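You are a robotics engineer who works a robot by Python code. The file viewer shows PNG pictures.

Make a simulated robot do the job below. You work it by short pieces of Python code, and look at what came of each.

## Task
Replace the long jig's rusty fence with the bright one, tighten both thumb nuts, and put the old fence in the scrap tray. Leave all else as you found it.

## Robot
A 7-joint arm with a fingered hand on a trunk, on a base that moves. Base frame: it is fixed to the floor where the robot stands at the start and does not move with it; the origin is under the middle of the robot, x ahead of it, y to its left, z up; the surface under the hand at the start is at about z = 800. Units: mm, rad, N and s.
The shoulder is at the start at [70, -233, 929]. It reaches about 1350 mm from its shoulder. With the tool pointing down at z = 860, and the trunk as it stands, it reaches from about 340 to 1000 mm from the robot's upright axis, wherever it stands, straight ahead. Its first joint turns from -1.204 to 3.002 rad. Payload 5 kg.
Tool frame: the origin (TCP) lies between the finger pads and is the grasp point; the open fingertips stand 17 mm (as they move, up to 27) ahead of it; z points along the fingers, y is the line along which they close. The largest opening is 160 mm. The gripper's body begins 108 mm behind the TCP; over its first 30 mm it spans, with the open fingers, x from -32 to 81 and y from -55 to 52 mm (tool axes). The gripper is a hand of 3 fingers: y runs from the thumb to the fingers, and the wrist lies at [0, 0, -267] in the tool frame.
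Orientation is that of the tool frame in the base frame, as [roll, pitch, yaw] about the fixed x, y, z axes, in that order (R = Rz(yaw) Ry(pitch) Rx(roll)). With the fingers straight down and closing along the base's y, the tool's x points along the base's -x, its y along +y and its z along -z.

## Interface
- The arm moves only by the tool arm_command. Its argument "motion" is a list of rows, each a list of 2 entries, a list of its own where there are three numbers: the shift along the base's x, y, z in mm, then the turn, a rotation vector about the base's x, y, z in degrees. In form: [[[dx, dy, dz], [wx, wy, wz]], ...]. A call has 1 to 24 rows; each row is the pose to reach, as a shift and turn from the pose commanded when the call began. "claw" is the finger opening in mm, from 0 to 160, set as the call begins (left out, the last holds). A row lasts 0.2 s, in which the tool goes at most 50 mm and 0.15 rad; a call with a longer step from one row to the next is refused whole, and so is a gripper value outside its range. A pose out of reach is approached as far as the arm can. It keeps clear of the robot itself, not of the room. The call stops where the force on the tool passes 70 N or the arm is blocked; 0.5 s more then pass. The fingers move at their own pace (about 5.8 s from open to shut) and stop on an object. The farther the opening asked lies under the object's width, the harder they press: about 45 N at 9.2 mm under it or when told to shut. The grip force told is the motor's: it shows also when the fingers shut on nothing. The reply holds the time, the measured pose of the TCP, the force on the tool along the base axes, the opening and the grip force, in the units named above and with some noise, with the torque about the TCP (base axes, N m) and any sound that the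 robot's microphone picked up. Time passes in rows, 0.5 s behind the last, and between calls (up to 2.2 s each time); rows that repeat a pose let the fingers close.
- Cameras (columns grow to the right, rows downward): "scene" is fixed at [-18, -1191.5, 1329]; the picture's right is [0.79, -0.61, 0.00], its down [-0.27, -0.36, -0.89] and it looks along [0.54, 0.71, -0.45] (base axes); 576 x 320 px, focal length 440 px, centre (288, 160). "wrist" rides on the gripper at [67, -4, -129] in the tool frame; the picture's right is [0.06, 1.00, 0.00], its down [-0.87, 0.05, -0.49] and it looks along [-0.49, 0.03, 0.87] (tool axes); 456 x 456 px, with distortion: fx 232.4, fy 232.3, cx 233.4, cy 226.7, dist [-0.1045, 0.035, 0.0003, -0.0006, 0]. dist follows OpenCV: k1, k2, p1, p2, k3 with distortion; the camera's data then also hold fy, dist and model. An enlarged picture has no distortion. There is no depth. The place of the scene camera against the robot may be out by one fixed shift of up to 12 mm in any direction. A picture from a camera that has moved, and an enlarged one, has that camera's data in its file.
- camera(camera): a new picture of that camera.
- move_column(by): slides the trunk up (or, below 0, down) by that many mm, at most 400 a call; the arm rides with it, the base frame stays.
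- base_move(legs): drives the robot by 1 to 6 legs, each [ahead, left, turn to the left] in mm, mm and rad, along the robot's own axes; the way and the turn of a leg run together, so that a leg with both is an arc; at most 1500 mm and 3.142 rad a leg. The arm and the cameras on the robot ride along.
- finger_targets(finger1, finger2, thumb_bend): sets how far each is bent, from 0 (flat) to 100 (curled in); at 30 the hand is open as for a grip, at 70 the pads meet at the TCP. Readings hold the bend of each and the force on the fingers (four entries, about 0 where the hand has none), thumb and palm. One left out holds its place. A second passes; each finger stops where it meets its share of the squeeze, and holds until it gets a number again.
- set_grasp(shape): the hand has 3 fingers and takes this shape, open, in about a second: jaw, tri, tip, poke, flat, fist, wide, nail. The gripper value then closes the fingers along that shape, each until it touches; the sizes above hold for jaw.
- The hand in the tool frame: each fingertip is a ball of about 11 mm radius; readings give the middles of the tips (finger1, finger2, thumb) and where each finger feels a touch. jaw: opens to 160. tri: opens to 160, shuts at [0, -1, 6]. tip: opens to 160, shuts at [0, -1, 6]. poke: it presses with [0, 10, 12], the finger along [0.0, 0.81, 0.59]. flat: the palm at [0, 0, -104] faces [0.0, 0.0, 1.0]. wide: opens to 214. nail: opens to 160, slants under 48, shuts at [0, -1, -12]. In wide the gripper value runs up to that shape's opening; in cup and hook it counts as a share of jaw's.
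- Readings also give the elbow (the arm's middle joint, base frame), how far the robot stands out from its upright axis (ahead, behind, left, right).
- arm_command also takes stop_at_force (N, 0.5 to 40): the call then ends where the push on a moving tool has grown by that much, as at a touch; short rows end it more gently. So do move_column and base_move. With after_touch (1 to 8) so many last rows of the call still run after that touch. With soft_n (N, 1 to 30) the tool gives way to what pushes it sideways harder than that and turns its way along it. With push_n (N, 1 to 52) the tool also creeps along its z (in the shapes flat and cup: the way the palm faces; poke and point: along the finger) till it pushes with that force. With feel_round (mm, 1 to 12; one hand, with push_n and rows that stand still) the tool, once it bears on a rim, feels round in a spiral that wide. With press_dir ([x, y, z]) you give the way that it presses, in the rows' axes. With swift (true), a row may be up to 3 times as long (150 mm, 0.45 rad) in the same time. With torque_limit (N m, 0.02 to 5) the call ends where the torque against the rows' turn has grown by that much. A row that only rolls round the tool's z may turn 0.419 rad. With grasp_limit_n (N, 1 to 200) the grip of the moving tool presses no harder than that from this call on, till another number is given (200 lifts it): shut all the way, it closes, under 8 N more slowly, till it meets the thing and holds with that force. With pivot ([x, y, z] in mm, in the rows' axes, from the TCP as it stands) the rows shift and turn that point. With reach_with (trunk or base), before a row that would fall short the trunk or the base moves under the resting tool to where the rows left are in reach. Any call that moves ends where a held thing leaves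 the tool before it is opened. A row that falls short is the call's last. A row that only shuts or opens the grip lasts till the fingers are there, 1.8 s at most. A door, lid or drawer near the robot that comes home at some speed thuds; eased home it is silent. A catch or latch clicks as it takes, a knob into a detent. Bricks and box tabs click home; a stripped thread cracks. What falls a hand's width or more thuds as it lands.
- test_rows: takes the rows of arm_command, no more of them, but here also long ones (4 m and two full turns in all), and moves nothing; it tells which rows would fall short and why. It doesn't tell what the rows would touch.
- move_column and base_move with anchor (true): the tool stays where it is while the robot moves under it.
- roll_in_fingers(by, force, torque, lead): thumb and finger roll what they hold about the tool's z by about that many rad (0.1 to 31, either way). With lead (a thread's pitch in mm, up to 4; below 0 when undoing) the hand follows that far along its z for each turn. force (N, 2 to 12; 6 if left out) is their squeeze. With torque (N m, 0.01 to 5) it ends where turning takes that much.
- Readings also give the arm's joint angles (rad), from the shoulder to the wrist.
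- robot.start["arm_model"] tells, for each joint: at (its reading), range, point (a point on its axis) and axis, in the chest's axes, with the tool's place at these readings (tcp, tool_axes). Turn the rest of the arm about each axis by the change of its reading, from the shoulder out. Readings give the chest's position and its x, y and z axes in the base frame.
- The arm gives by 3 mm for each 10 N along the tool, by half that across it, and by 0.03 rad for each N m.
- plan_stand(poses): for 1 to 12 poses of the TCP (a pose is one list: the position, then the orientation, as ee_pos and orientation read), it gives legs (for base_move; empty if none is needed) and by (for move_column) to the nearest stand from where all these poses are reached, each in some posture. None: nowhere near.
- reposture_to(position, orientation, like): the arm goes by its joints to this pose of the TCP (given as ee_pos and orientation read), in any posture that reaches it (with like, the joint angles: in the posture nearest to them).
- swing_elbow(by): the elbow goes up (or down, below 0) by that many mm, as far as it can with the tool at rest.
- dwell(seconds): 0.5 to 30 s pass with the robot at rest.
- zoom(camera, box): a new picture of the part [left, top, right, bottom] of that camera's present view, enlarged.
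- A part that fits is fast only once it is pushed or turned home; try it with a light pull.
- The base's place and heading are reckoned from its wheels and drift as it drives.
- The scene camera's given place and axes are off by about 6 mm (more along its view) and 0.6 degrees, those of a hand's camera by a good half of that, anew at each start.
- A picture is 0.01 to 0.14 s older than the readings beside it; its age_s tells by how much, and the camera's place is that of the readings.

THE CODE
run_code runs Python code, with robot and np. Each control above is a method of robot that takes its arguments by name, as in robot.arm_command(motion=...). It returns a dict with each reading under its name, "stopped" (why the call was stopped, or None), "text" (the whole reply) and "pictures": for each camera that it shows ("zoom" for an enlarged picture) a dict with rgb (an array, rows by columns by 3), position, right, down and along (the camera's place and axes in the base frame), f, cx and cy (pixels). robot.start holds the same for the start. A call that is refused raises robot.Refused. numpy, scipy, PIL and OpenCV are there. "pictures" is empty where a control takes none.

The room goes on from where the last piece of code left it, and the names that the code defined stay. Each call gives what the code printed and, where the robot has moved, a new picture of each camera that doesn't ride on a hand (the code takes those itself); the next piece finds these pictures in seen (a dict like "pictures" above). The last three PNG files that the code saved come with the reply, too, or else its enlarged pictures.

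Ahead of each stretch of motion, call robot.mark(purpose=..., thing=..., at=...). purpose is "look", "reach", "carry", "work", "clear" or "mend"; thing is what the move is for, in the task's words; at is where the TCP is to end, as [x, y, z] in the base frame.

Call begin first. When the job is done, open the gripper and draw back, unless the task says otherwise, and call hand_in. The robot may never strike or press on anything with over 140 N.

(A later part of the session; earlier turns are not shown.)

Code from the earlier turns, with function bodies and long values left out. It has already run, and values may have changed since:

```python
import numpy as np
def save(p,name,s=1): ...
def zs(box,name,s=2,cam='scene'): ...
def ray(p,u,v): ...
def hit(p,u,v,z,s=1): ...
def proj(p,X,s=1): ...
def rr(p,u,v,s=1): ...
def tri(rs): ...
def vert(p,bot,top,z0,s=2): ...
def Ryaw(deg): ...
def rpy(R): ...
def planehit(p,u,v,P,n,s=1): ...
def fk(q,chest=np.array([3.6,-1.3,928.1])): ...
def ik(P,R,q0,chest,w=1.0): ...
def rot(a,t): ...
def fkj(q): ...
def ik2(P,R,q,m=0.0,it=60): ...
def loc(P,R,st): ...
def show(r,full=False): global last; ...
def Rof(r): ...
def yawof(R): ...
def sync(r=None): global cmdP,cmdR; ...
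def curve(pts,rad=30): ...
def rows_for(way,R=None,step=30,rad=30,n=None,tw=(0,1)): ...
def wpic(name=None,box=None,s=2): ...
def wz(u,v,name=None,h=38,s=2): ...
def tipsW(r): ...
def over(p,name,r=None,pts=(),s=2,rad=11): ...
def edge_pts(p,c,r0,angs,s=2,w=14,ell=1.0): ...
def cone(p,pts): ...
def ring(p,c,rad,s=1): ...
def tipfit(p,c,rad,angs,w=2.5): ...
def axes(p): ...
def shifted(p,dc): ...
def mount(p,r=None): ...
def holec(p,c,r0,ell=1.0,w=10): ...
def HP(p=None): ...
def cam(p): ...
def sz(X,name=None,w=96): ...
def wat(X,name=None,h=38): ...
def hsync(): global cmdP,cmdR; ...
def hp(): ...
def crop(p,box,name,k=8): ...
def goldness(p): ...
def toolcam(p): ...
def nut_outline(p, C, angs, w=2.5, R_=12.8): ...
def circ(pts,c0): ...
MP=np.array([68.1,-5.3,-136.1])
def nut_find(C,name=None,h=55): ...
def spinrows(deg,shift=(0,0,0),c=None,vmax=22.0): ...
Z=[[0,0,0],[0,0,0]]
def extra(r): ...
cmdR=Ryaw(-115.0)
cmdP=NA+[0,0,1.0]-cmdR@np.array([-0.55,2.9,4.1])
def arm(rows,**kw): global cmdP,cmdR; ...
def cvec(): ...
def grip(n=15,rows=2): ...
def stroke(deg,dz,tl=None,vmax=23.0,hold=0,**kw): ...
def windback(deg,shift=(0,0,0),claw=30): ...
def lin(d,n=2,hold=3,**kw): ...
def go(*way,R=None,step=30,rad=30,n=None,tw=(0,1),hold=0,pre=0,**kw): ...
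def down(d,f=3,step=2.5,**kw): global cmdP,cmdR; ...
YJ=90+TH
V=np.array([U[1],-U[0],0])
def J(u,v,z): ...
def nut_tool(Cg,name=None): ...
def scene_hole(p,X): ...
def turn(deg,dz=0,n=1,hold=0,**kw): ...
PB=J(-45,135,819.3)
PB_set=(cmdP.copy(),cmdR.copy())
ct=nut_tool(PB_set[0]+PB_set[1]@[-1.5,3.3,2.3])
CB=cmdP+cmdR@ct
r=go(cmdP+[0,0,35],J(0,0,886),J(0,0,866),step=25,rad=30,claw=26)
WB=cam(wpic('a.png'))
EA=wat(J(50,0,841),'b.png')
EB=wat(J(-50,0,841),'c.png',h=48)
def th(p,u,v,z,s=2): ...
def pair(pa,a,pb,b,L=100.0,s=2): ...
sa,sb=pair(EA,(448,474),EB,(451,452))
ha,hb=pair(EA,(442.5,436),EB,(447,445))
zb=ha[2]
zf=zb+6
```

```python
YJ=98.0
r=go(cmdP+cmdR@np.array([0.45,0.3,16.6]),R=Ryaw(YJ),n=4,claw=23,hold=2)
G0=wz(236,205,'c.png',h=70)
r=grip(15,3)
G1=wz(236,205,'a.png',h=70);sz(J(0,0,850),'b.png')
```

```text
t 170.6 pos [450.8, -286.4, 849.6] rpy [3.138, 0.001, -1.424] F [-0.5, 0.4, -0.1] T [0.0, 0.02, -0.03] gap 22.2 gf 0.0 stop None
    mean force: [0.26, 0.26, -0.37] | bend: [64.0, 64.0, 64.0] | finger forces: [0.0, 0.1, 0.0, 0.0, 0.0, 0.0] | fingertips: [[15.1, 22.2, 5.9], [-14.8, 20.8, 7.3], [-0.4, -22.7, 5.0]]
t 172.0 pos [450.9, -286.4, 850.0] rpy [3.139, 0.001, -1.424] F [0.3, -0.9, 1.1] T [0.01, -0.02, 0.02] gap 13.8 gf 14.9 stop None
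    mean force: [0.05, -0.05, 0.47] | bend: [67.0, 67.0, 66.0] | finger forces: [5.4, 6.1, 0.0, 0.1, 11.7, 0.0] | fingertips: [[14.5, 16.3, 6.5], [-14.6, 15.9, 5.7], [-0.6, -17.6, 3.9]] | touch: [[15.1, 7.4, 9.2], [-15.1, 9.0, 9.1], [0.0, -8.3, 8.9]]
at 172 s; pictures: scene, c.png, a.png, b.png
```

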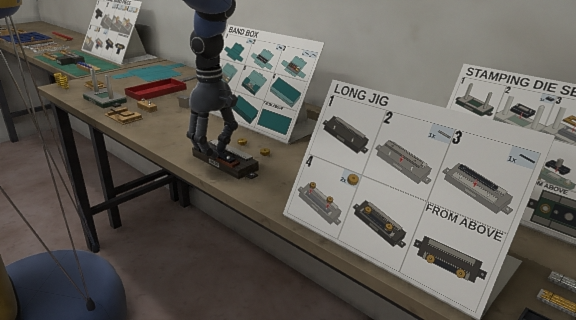

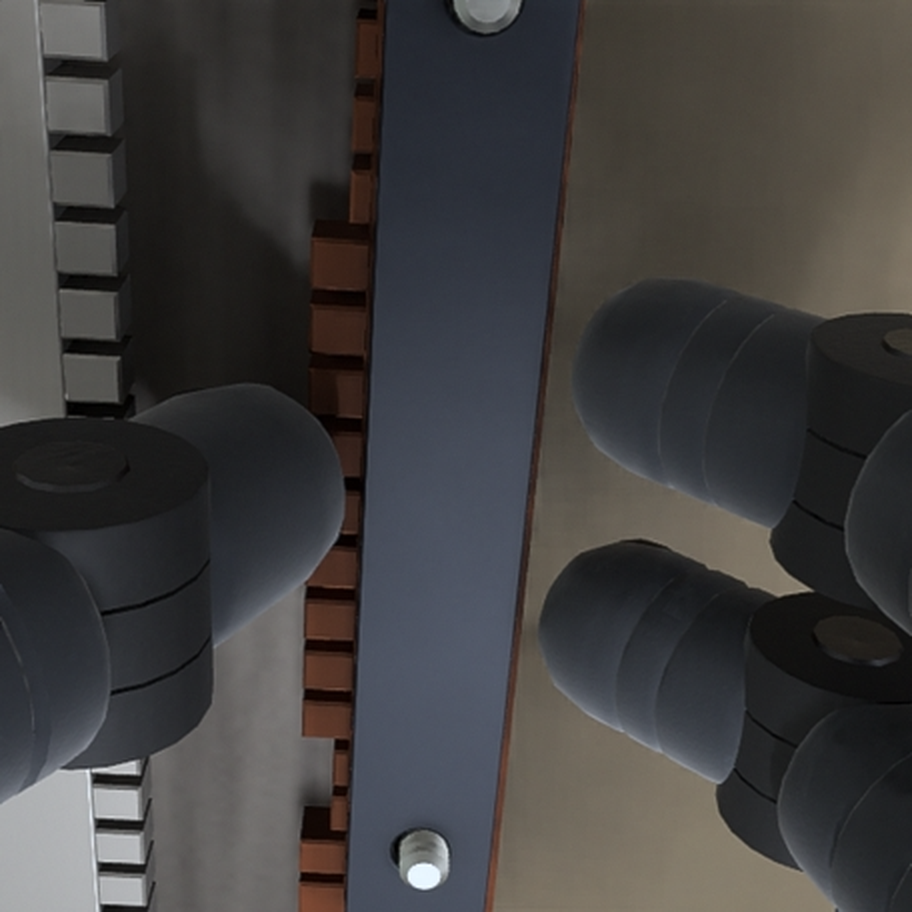

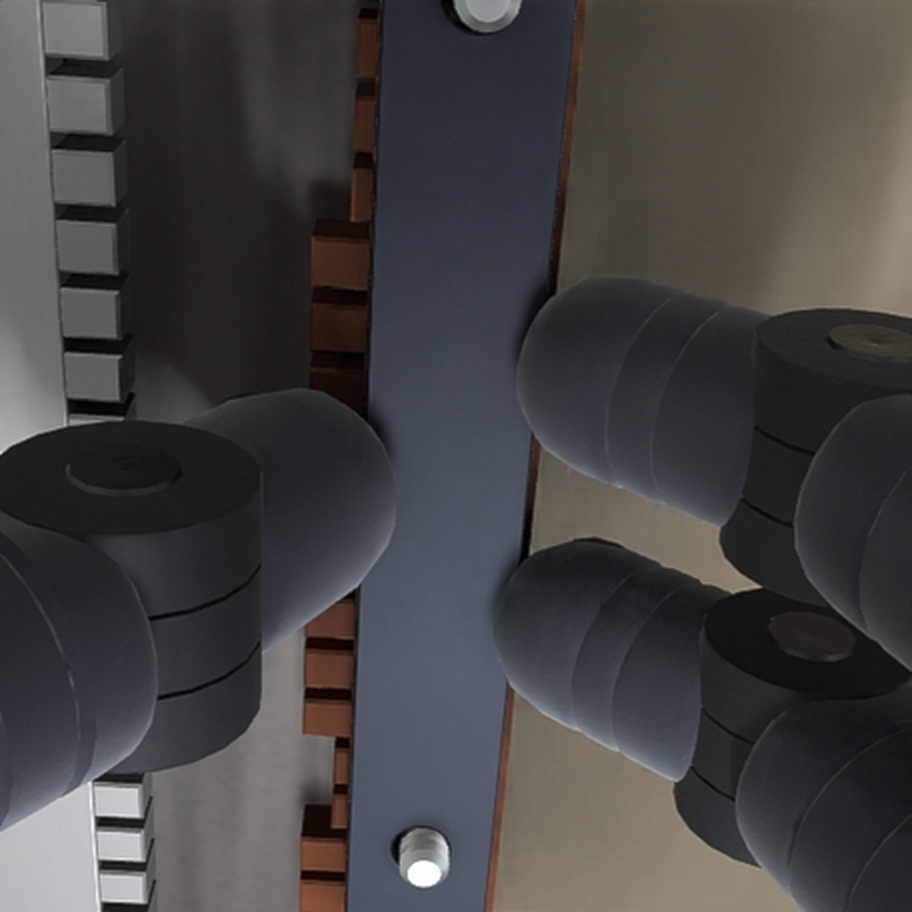

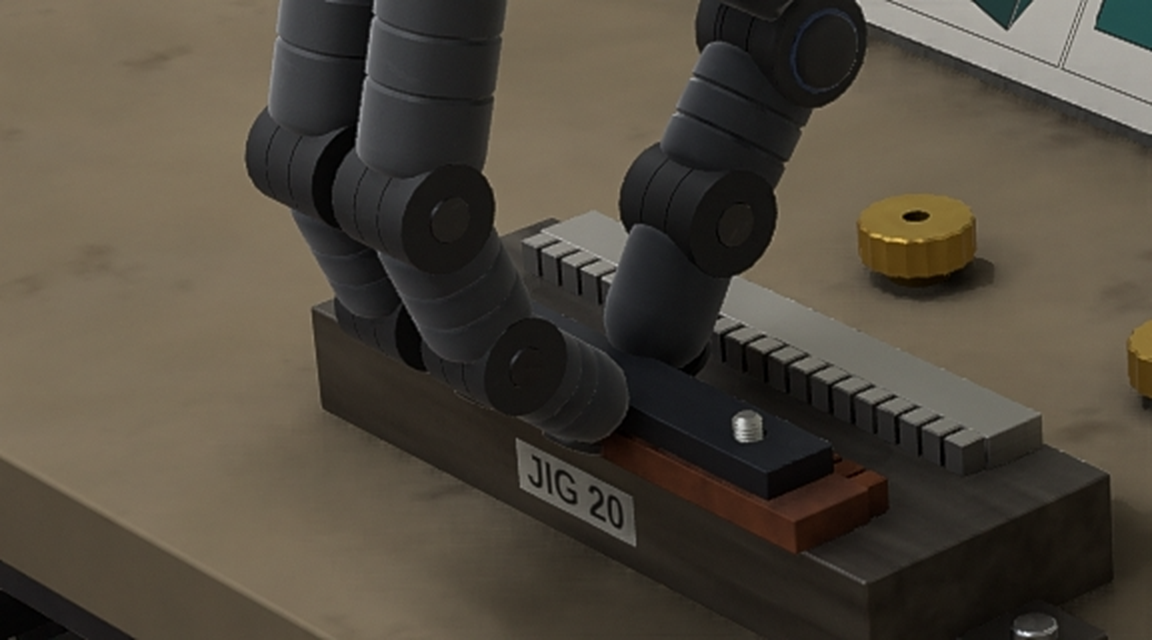

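```python
BAR_pick=(cmdP.copy(),cmdR.copy())
BA0=wz(231,268);BB0=wz(242,133)
CA=np.array([574.3,-214.6,816.0])
CB=hit(WB,143,253,816.0,2);print('B from bar view',CB)
sS=sz(J(0,135,816));print('scene', [hit(sS,*uv,816,2) for uv in []])
robot.mark(purpose='carry',thing='clamp bar: set aside',at=[582,-262,831])
r=arm([[[0,0,z],[0,0,0]] for z in (1.5,4,7,10,13,16,18,18,18,18)]);extra(r)
G2=wz(236,205,'a.png',h=80);sz(J(0,0,850),'b.png');save(sS,'c.png',2)
```

```text
B from bar view [ 587.2 -310.4  816. ]
scene []
t 173.4 pos [451.6, -286.4, 862.8] rpy [3.138, 0.001, -1.424] F [0.1, 0.7, 0.4] T [-0.01, -0.03, 0.0] gap 4.7 gf 0.1 stop stopped in row 6: the held thing left the tool; the commanded pose is now the measured one
   (synced)
    bend: [70.0, 70.0, 69.0] | finger forces: [0.0, 0.0, 0.0, 0.0, 0.1, 0.0] | fingertips: [[14.9, 10.6, 4.3], [-15.4, 11.5, 5.8], [0.3, -11.9, 4.6]] | stopped in row 6: the held thing left the tool; the commanded pose is now the measured one
at 173 s; pictures: scene, a.png, b.png, c.png
```

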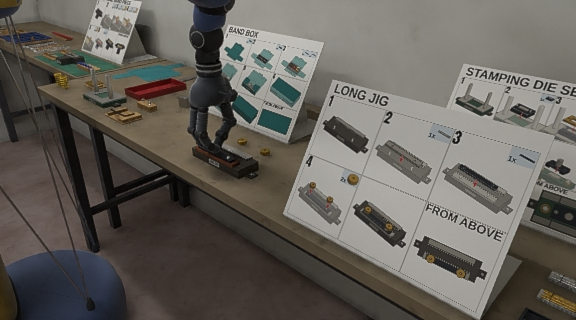

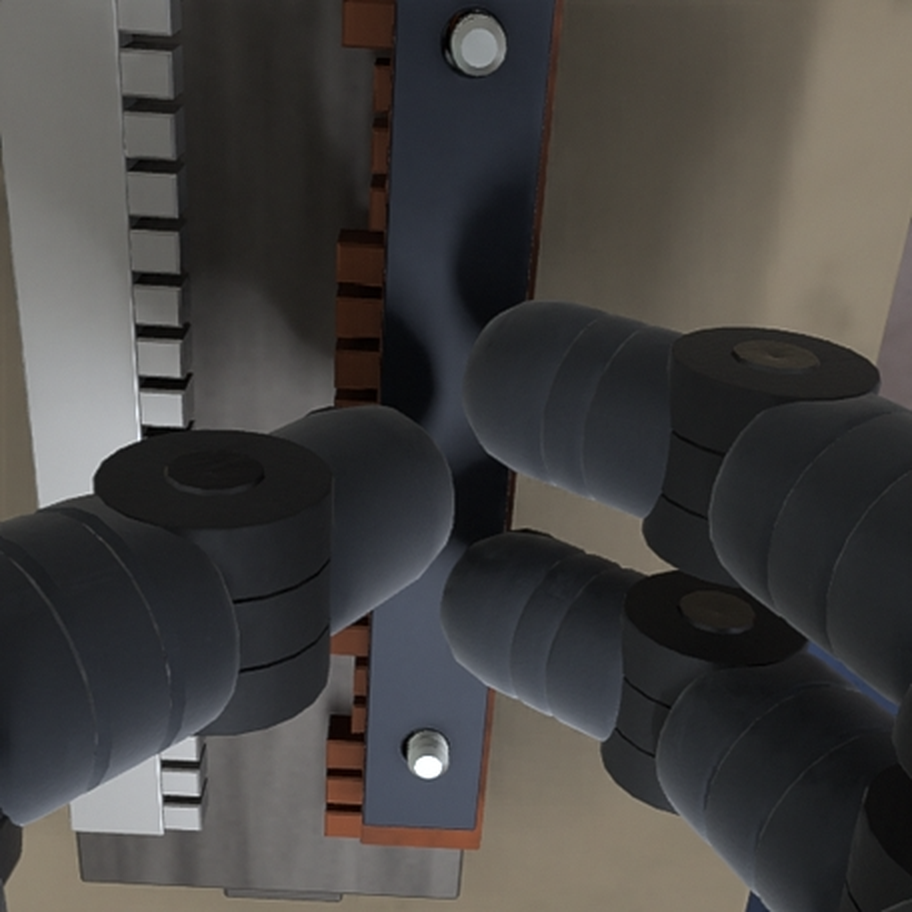

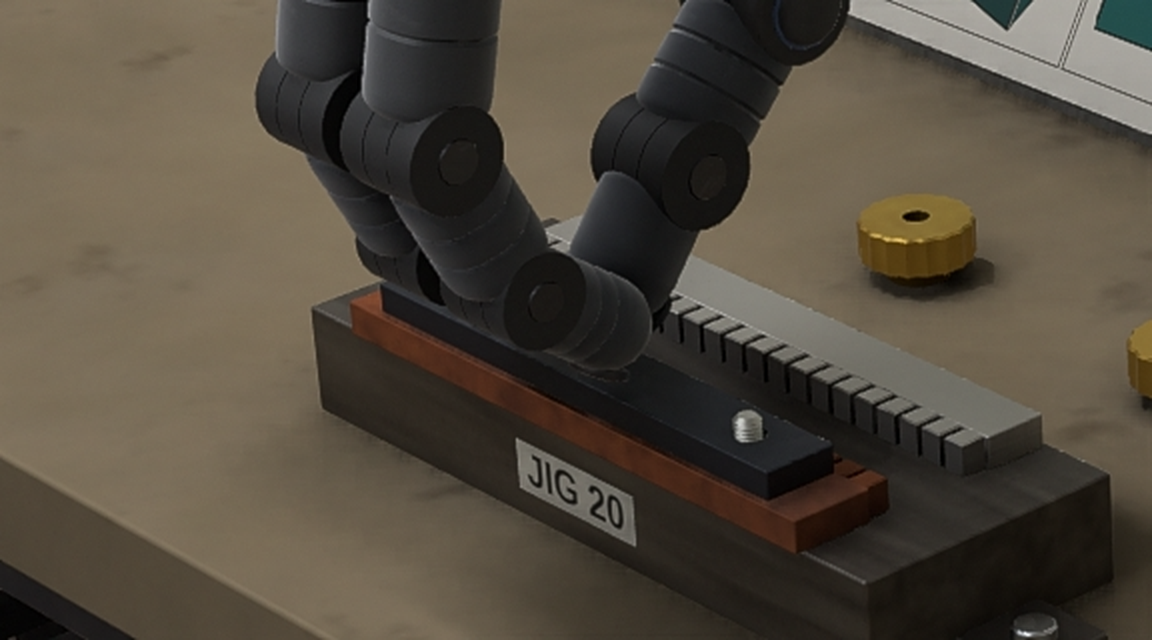

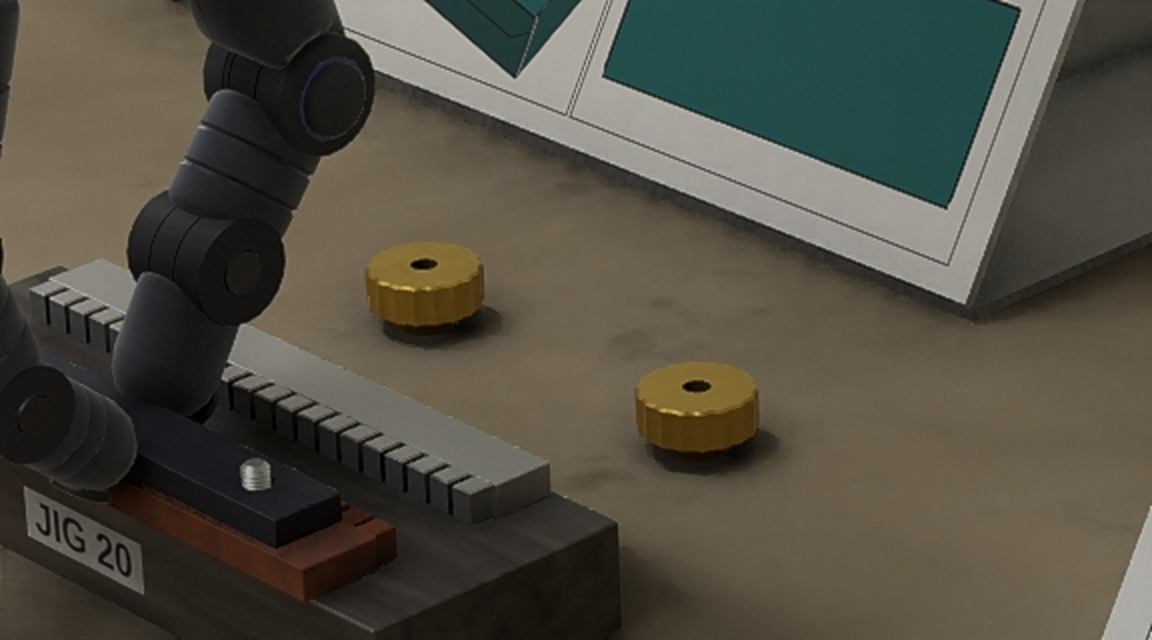

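```python
robot.mark(purpose='mend',thing='clamp bar: grip anew with the nails',at=J(0,0,845).tolist())
cmdP[:2]=BAR_pick[0][:2];cmdR=BAR_pick[1].copy()
r=go(cmdP+[0,0,10],n=2,claw=30)
r=robot.set_grasp(shape='nail');show(r);extra(r)
r=arm([Z]*3,claw=30);extra(r)
N1=wz(236,215,'a.png',h=90);N1s=sz(J(0,0,875),'b.png');rN1=r;print(cmdP)
```

```text
t 174.3 pos [450.4, -287.1, 871.6] rpy [3.138, -0.001, -1.424] F [0.6, -0.1, 0.5] T [0.02, 0.01, 0.0] gap 29.2 gf 0.1 stop None
t 175.2 pos [450.2, -287.1, 871.5] rpy [3.138, 0.001, -1.424] F [-0.5, -0.7, -0.4] T [-0.01, 0.03, 0.02] gap 159.1 gf 0.0 stop None
    bend: [31.0, 31.0, 31.0] | finger forces: [0.0, 0.1, 0.0, 0.1, 0.0, 0.1] | fingertips: [[15.0, 87.7, 7.3], [-14.8, 88.7, 6.0], [0.3, -90.8, 5.0]]
t 178.1 pos [450.3, -287.1, 871.5] rpy [3.138, 0.001, -1.424] F [0.1, -0.6, -0.7] T [-0.01, 0.0, 0.01] gap 30.8 gf 0.1 stop None
    mean force: [-0.08, -0.1, 0.12] | bend: [68.0, 68.0, 53.0] | finger forces: [0.0, 0.0, 0.0, 0.0, 0.0, 0.0] | fingertips: [[14.4, 25.2, -12.2], [-14.7, 25.1, -13.0], [0.0, -26.5, -13.4]]
[ 450.  -286.   872.8]
at 178 s; pictures: scene, a.png, b.png
```

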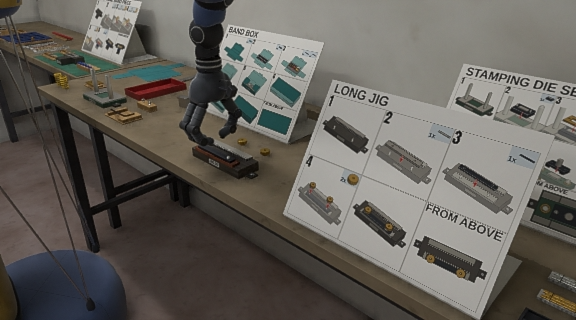

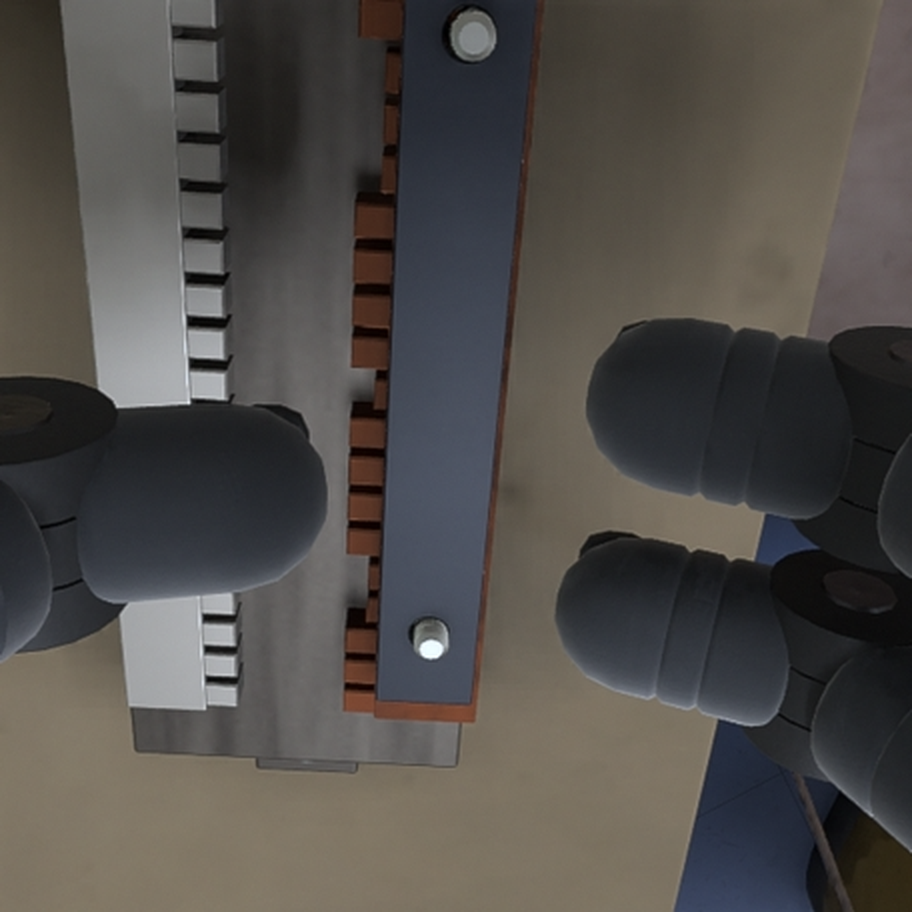

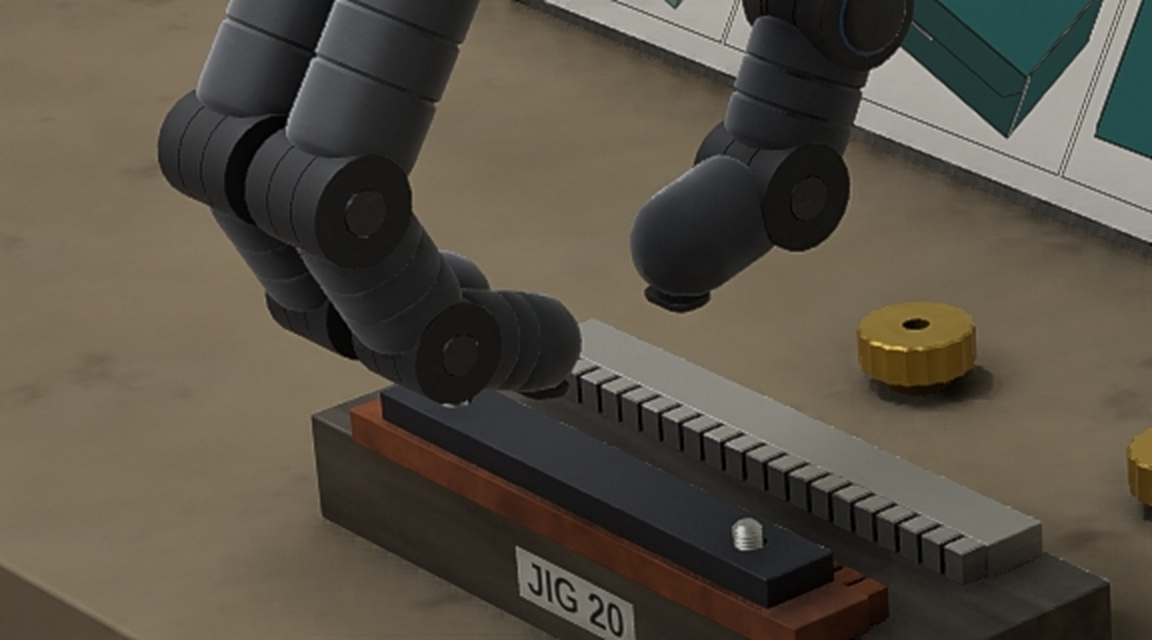

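```python
crop(N1s,(195,65,435,215),'a.png',5)
Nt=wz(200,215,h=38);crop(Nt,(0,0,456,456),'b.png',2)
Nf=wz(270,225,h=40);crop(Nf,(0,0,456,456),'c.png',2)
```

```text
at 178 s; pictures: a.png, b.png, c.png
```

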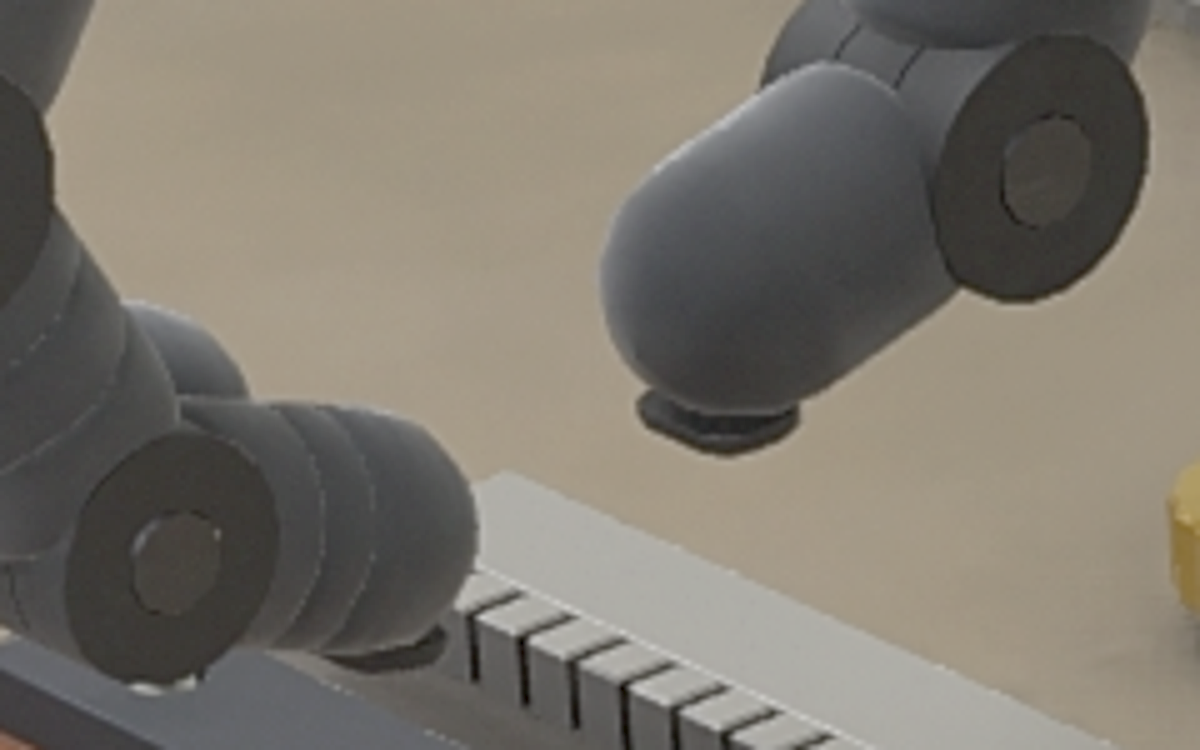

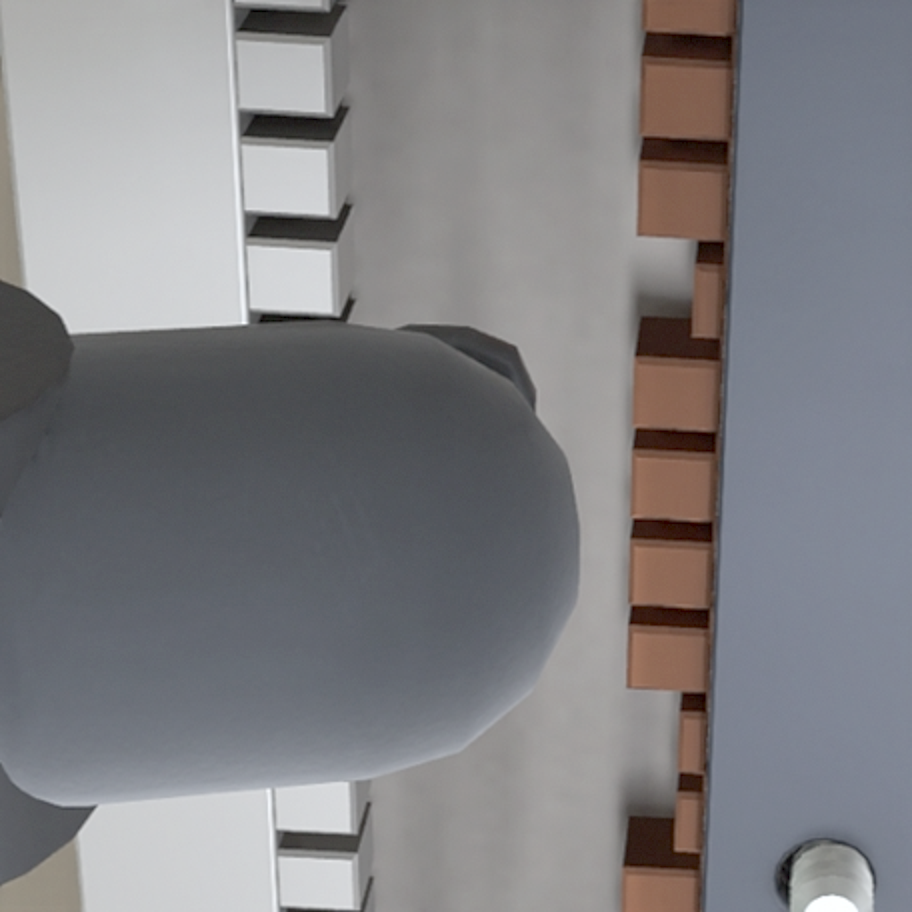

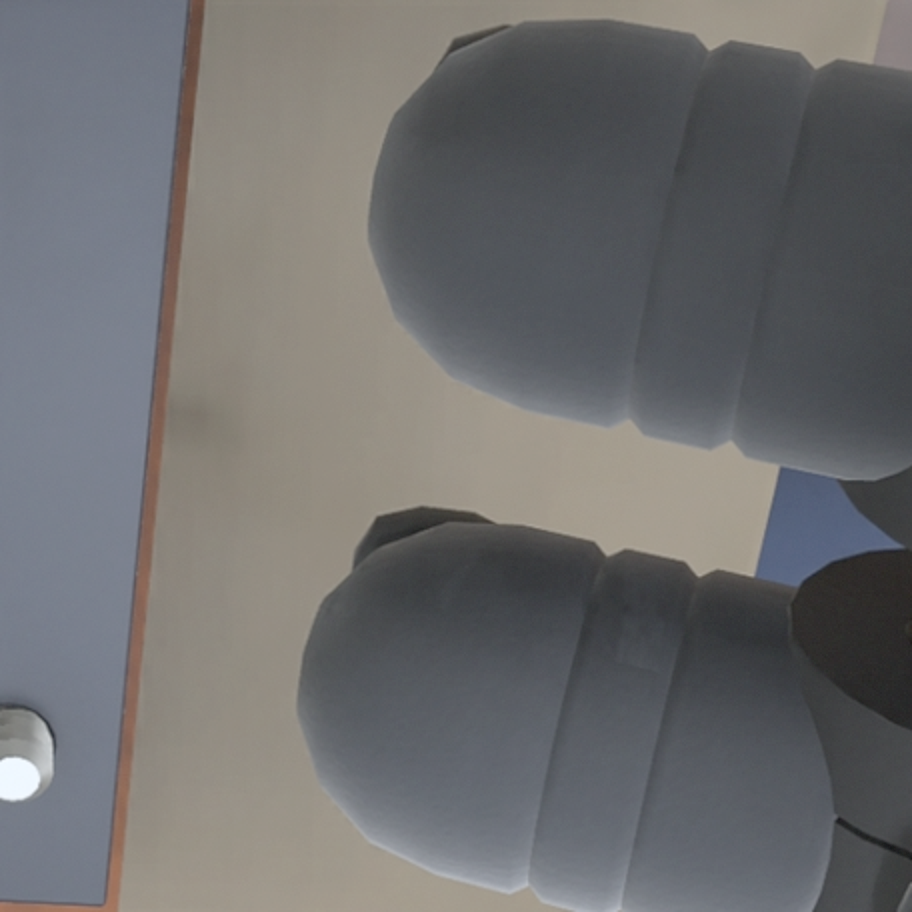

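```python
ex=np.array([1.,0,0])
for x in (0,2,4): print('thumb',planehit(toolcam(Nt),536,400,[x,0,0],ex,2),'f2',planehit(toolcam(Nf),355,566,[x-15,0,0],ex,2))
Pn=np.array([450.3,-286.6,872.0]);Rn=cmdR
def sc(u,v): return 195+(u+.5)/5-.5,65+(v+.5)/5-.5
def sp(u,v,x): return Rn.T@(planehit(N1s,*sc(u,v),Pn+Rn[:,0]*x,Rn[:,0])-Pn)
print('thumb ball',sp(730,284,0),'nail front bottom',sp(672,440,0),sp(722,456,5),sp(638,414,-5),'joint',sp(1047,170,12))
print('finger ball',sp(358,530,15),'nail',sp(441,660,20),sp(445,632,15),'joint',sp(177,562,27))
EA=wat(J(50,0,843),'b.png');EB=wat(J(-50,0,843),'c.png')
sa,sb=pair(N1,(430.5,648),N1,(473.5,37));print(sa,sb)
```

```text
thumb [  0.  -19.4   5.1] f2 [-15.   19.4   1.8]
thumb [  2. -19.   1.] f2 [-13.   18.8  -1.6]
thumb [  4.  -18.6  -3.2] f2 [-11.   18.2  -4.9]
thumb ball [ -0.  -27.5 -13.6] nail front bottom [  0.  -20.4  -1.5] [  5.  -21.8  -1.1] [ -5.  -20.7  -2.2] joint [ 12.  -52.5 -20.1]
finger ball [ 15.   22.3 -11.5] nail [20.  18.7 -0.4] [15.  14.6  0.1] joint [ 27.   47.8 -20.7]
[-50.5  -0.1  26.9] [49.5 -0.1 26.9]
at 178 s; pictures: b.png, c.png
```

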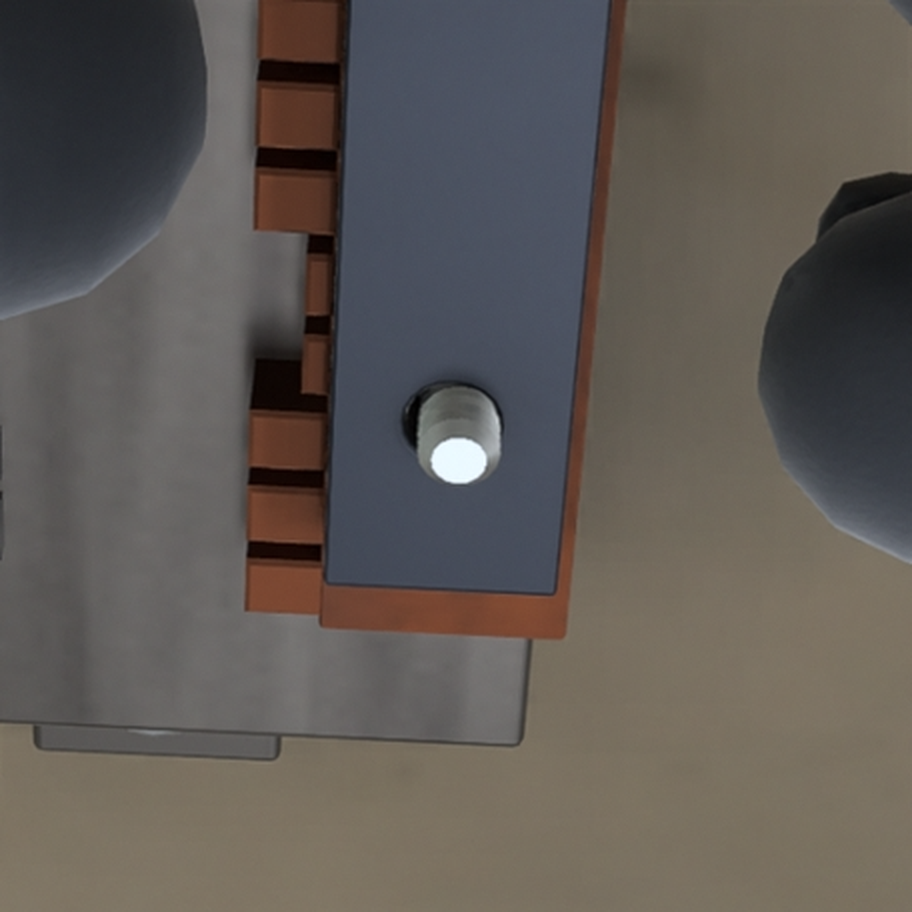

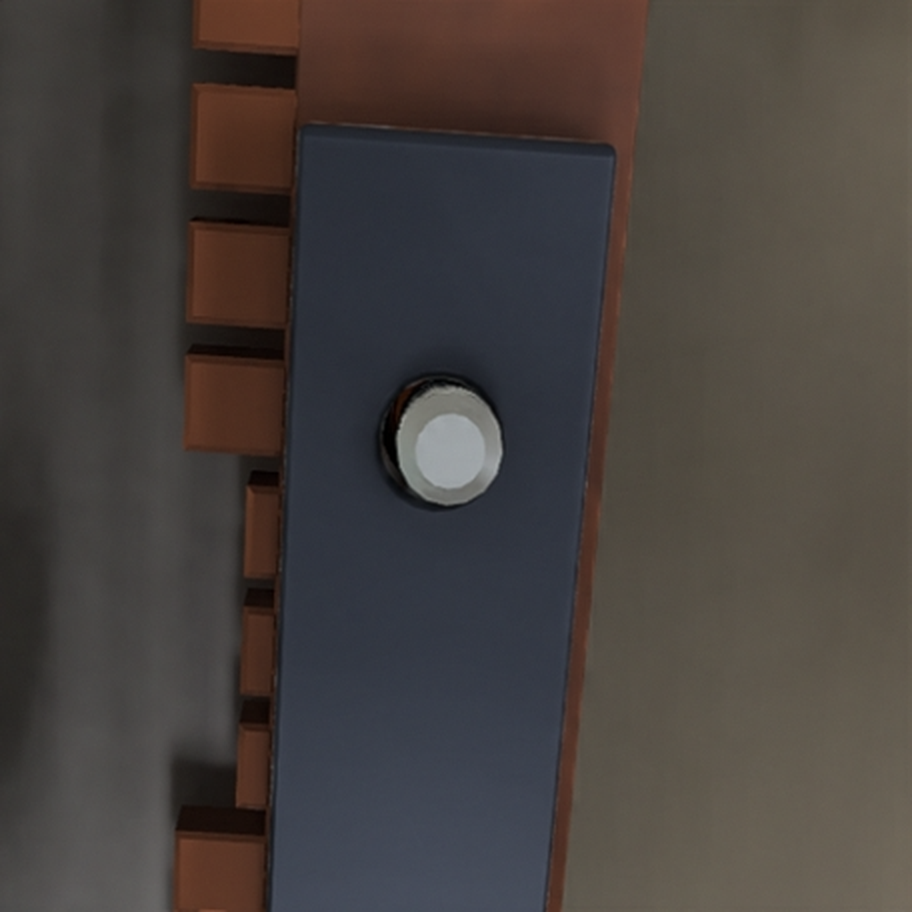

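```python
sa,sb=pair(EA,(459.5,460),EB,(450.5,451));print(np.round(sa,2).tolist(),np.round(sb,2).tolist())
mid=(sa+sb)/2
robot.mark(purpose='mend',thing='clamp bar: grip anew with the nails',at=J(0,0,836).tolist())
r=go(cmdP+cmdR@np.array([mid[0],mid[1],mid[2]+9.6]),step=12,claw=20,hold=2)
G0=wz(236,215,'c.png',h=70)
r=grip(15,3)
G1=wz(236,215,'a.png',h=100);sz(J(0,0,850),'b.png')
```

```text
[-50.67, 0.12, 26.72] [49.33, -0.02, 26.72]
t 179.6 pos [451.6, -285.5, 836.1] rpy [3.138, 0.001, -1.424] F [-0.6, 0.1, 0.2] T [0.01, 0.02, 0.0] gap 19.5 gf 0.1 stop None
    mean force: [0.04, 0.35, -0.3] | bend: [70.0, 71.0, 56.0] | finger forces: [0.0, 0.1, 0.0, 0.0, 0.1, 0.0] | fingertips: [[14.5, 20.8, -12.4], [-16.0, 19.9, -12.0], [0.0, -21.8, -13.3]]
t 181.1 pos [449.6, -284.8, 837.0] rpy [3.138, 0.001, -1.424] F [-2.0, -0.5, 1.3] T [-0.02, 0.02, 0.02] gap 10.3 gf 10.8 stop None
    mean force: [-1.18, -0.27, 0.93] | bend: [72.0, 72.0, 58.0] | finger forces: [4.5, 4.3, 0.1, 0.0, 6.1, 0.0] | fingertips: [[15.9, 14.8, -11.9], [-14.7, 15.1, -11.7], [0.3, -18.2, -13.5]] | touch: [[15.2, 8.1, -3.0], [-14.9, 7.4, -3.3], [1.1, -9.8, -2.5]]
at 181 s; pictures: scene, c.png, a.png, b.png
```

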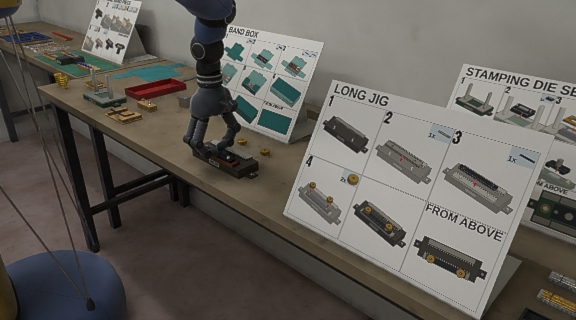

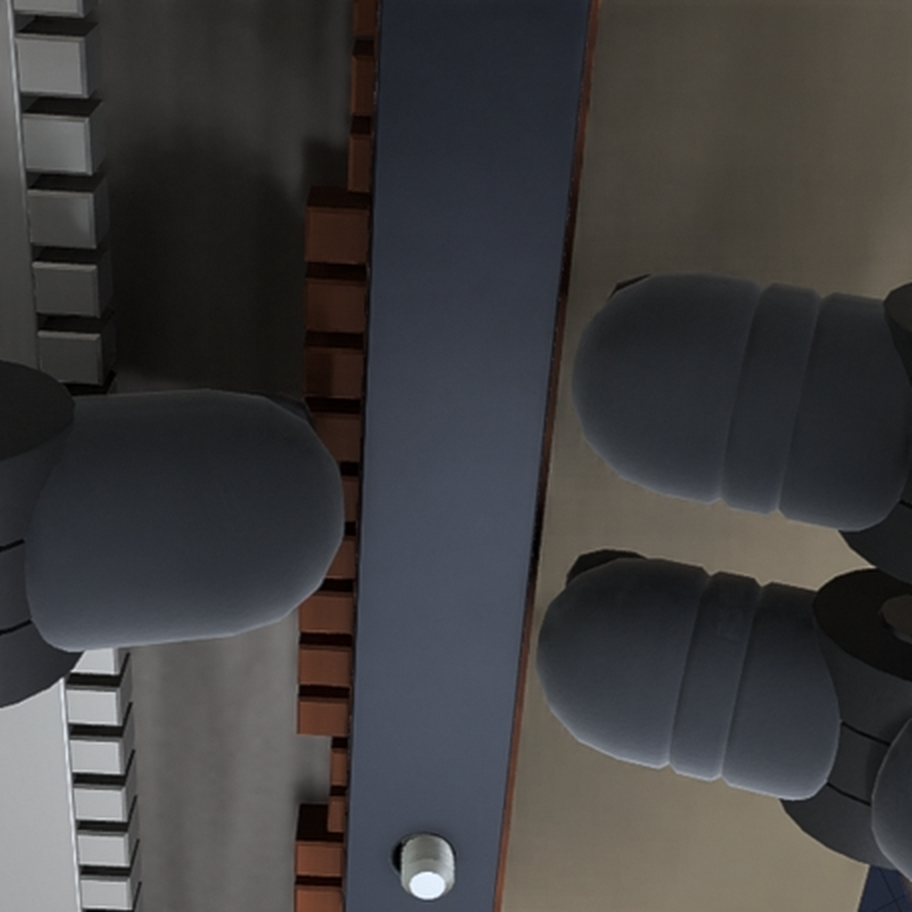

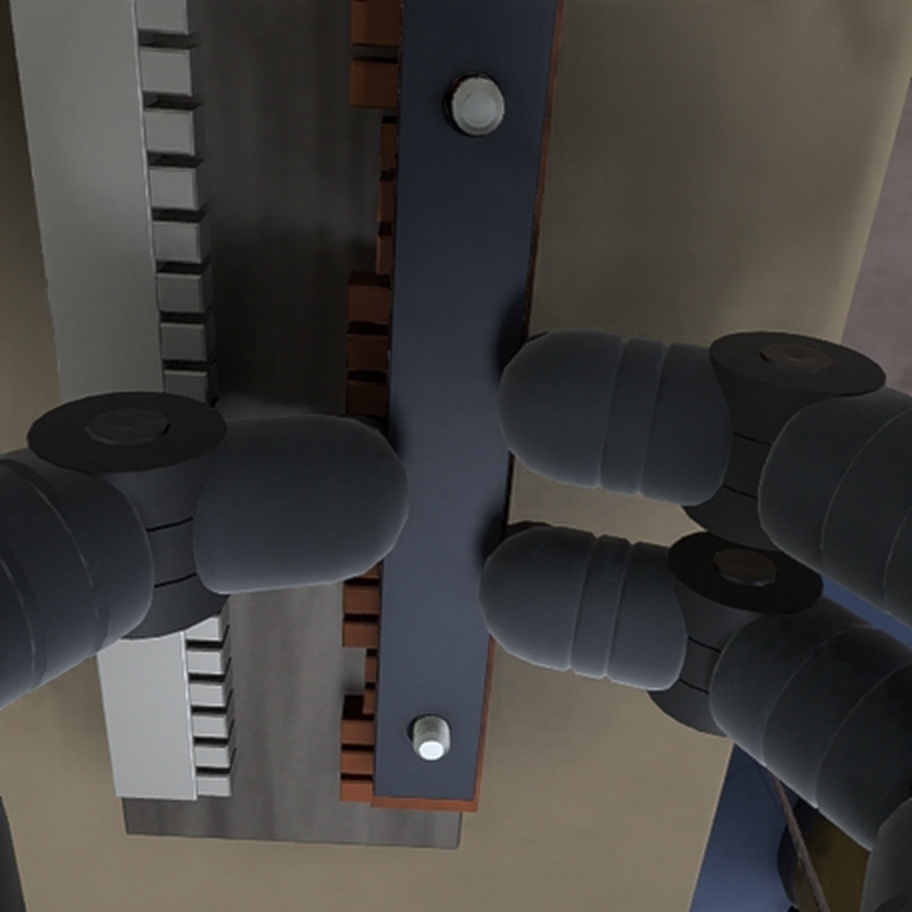

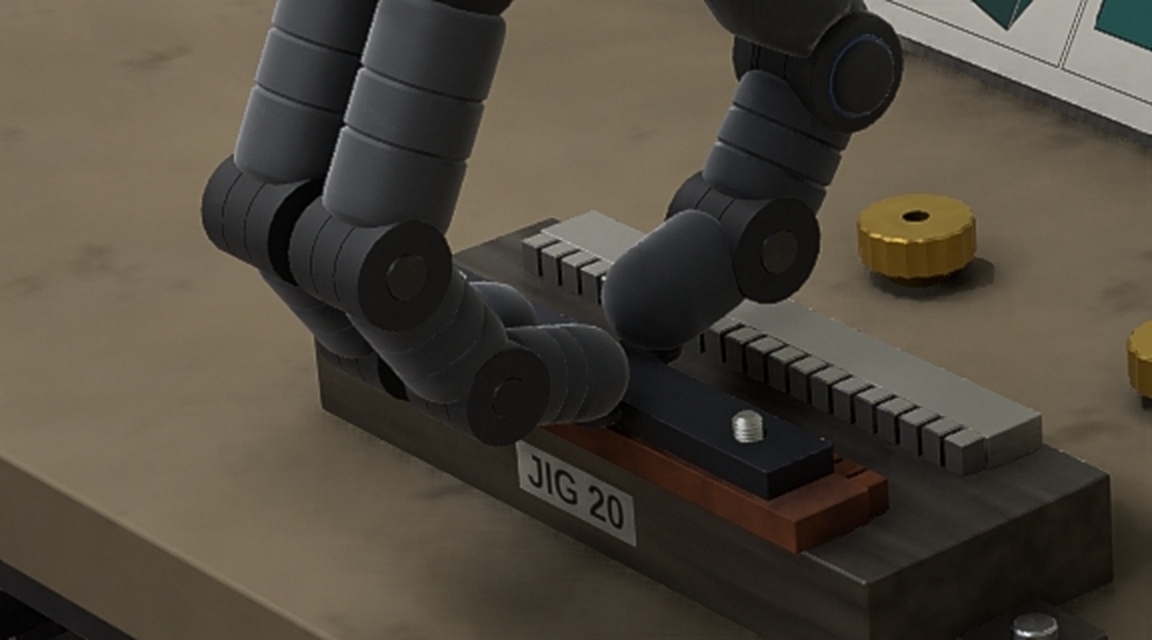

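```python
robot.mark(purpose='carry',thing='clamp bar: set aside',at=[581,-262,818])
s=-0.7*V
r=arm([[(s*f+[0,0,z]).tolist(),[0,0,0]] for f,z in ((.7,.3),(1,1.5),(1,3),(1,4.5),(1,4.5),(1,4.5))]);extra(r)
G2=wz(236,215,'a.png',h=100);sz(J(0,0,850),'b.png')
```

```text
t 182.5 pos [449.9, -286.6, 840.9] rpy [3.138, 0.001, -1.424] F [0.5, -0.4, -1.4] T [0.01, 0.02, -0.02] gap 8.4 gf 14.7 stop None
    mean force: [0.02, 0.0, -1.65] | bend: [73.0, 73.0, 58.0] | finger forces: [5.7, 7.5, 0.0, 0.0, 12.5, 0.1] | fingertips: [[15.9, 14.8, -11.9], [-14.9, 14.1, -10.9], [0.0, -17.7, -12.0]] | touch: [[15.5, 8.4, -2.0], [-15.0, 7.9, -1.8], [-0.1, -10.2, -1.0]]
at 183 s; pictures: scene, a.png, b.png
```

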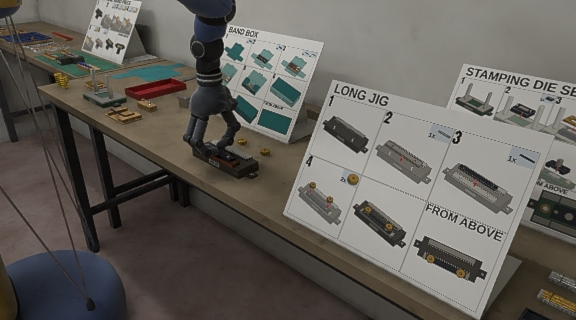

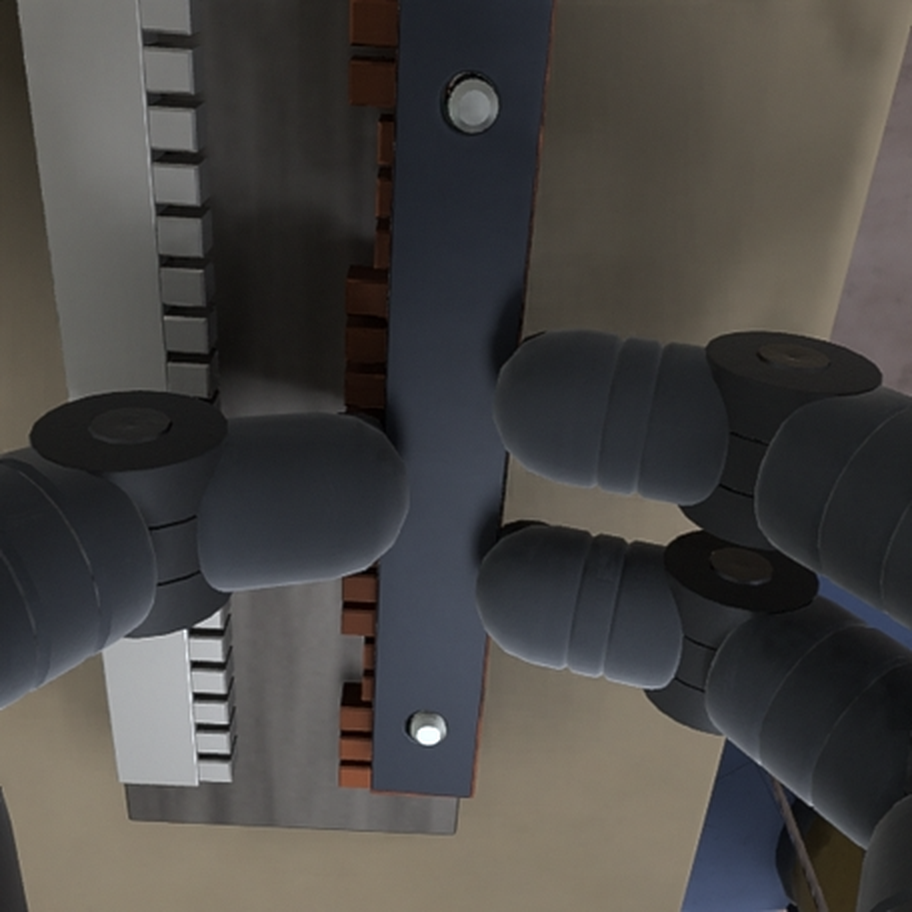

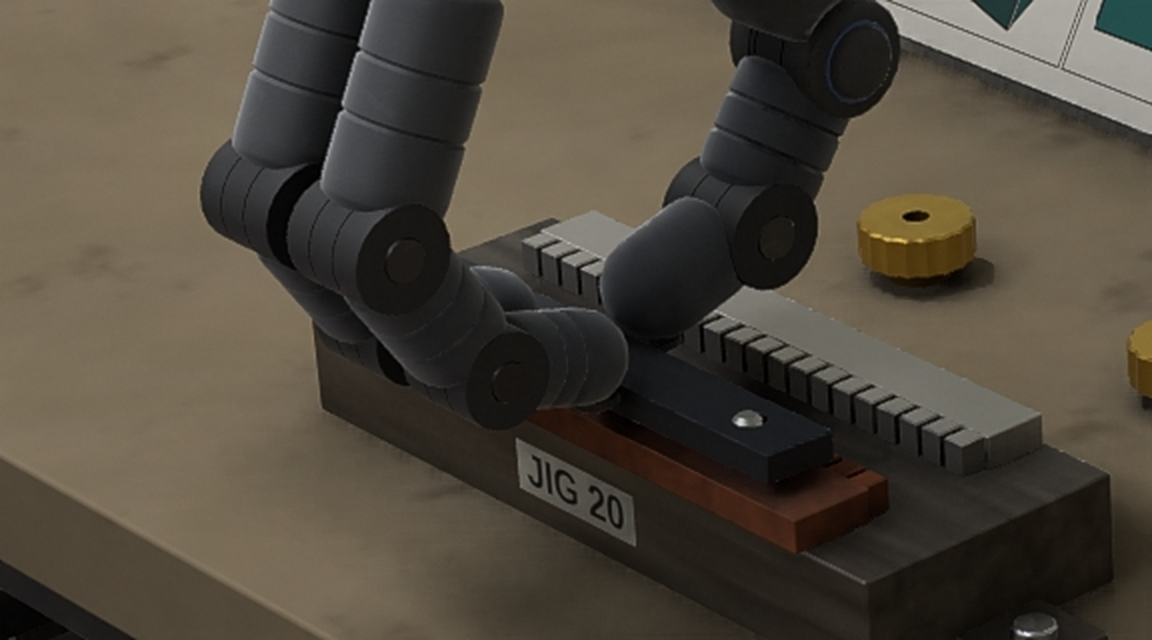

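```python
BAR_pick=(cmdP-[0,0,4.5],cmdR.copy())
PBar=J(205,5,802.3)
robot.mark(purpose='carry',thing='clamp bar: set aside',at=PBar.tolist())
rows,_,_=rows_for([cmdP+[0,0,22],J(205,5,cmdP[2]+22),PBar+[0,0,5-9]],step=22,rad=30)
rows=[[[0,0,z],[0,0,0]] for z in (2,5,9)]+[[[a[0],a[1],a[2]+9],b] for a,b in rows]
r=arm(rows);extra(r)
if r['stopped'] is None:
    G3=wz(236,215,'c.png',h=100)
    r=down(10,2.5,2)
G4=wz(236,215,'a.png',h=100);sz(PBar,'b.png')
```

```text
t 186.8 pos [424.6, -83.0, 807.0] rpy [3.138, 0.001, -1.426] F [-0.6, 0.1, -1.2] T [0.0, 0.0, 0.0] gap 8.4 gf 15.1 stop None
    bend: [72.0, 72.0, 58.0] | finger forces: [5.8, 7.5, 0.0, 0.0, 13.2, 0.0] | fingertips: [[14.8, 14.9, -10.7], [-14.9, 14.1, -10.9], [-0.4, -17.9, -13.3]] | touch: [[15.2, 8.0, -2.7], [-15.0, 8.2, -2.2], [-1.5, -10.1, -1.6]]
t 188.2 pos [426.3, -82.1, 803.6] rpy [3.138, 0.001, -1.424] F [0.6, 0.5, -1.9] T [-0.01, 0.03, 0.01] gap 8.6 gf 14.9 stop stopped in row 4: the force on the tool changed by as much as was asked; the commanded pose now lies on the row's line, as far along as the tool got
   (synced)
    bend: [72.0, 72.0, 58.0] | finger forces: [6.4, 7.3, 0.1, 0.0, 13.4, 0.0] | fingertips: [[14.8, 14.9, -10.7], [-14.9, 14.1, -10.9], [-0.4, -17.9, -13.3]] | touch: [[16.1, 8.2, -1.8], [-15.7, 8.5, -2.1], [-1.3, -10.1, -2.2]] | stopped in row 4: the force on the tool changed by as much as was asked; the commanded pose now lies on the row's line, as far along as the tool got
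at 188 s; pictures: scene, c.png, a.png, b.png
```

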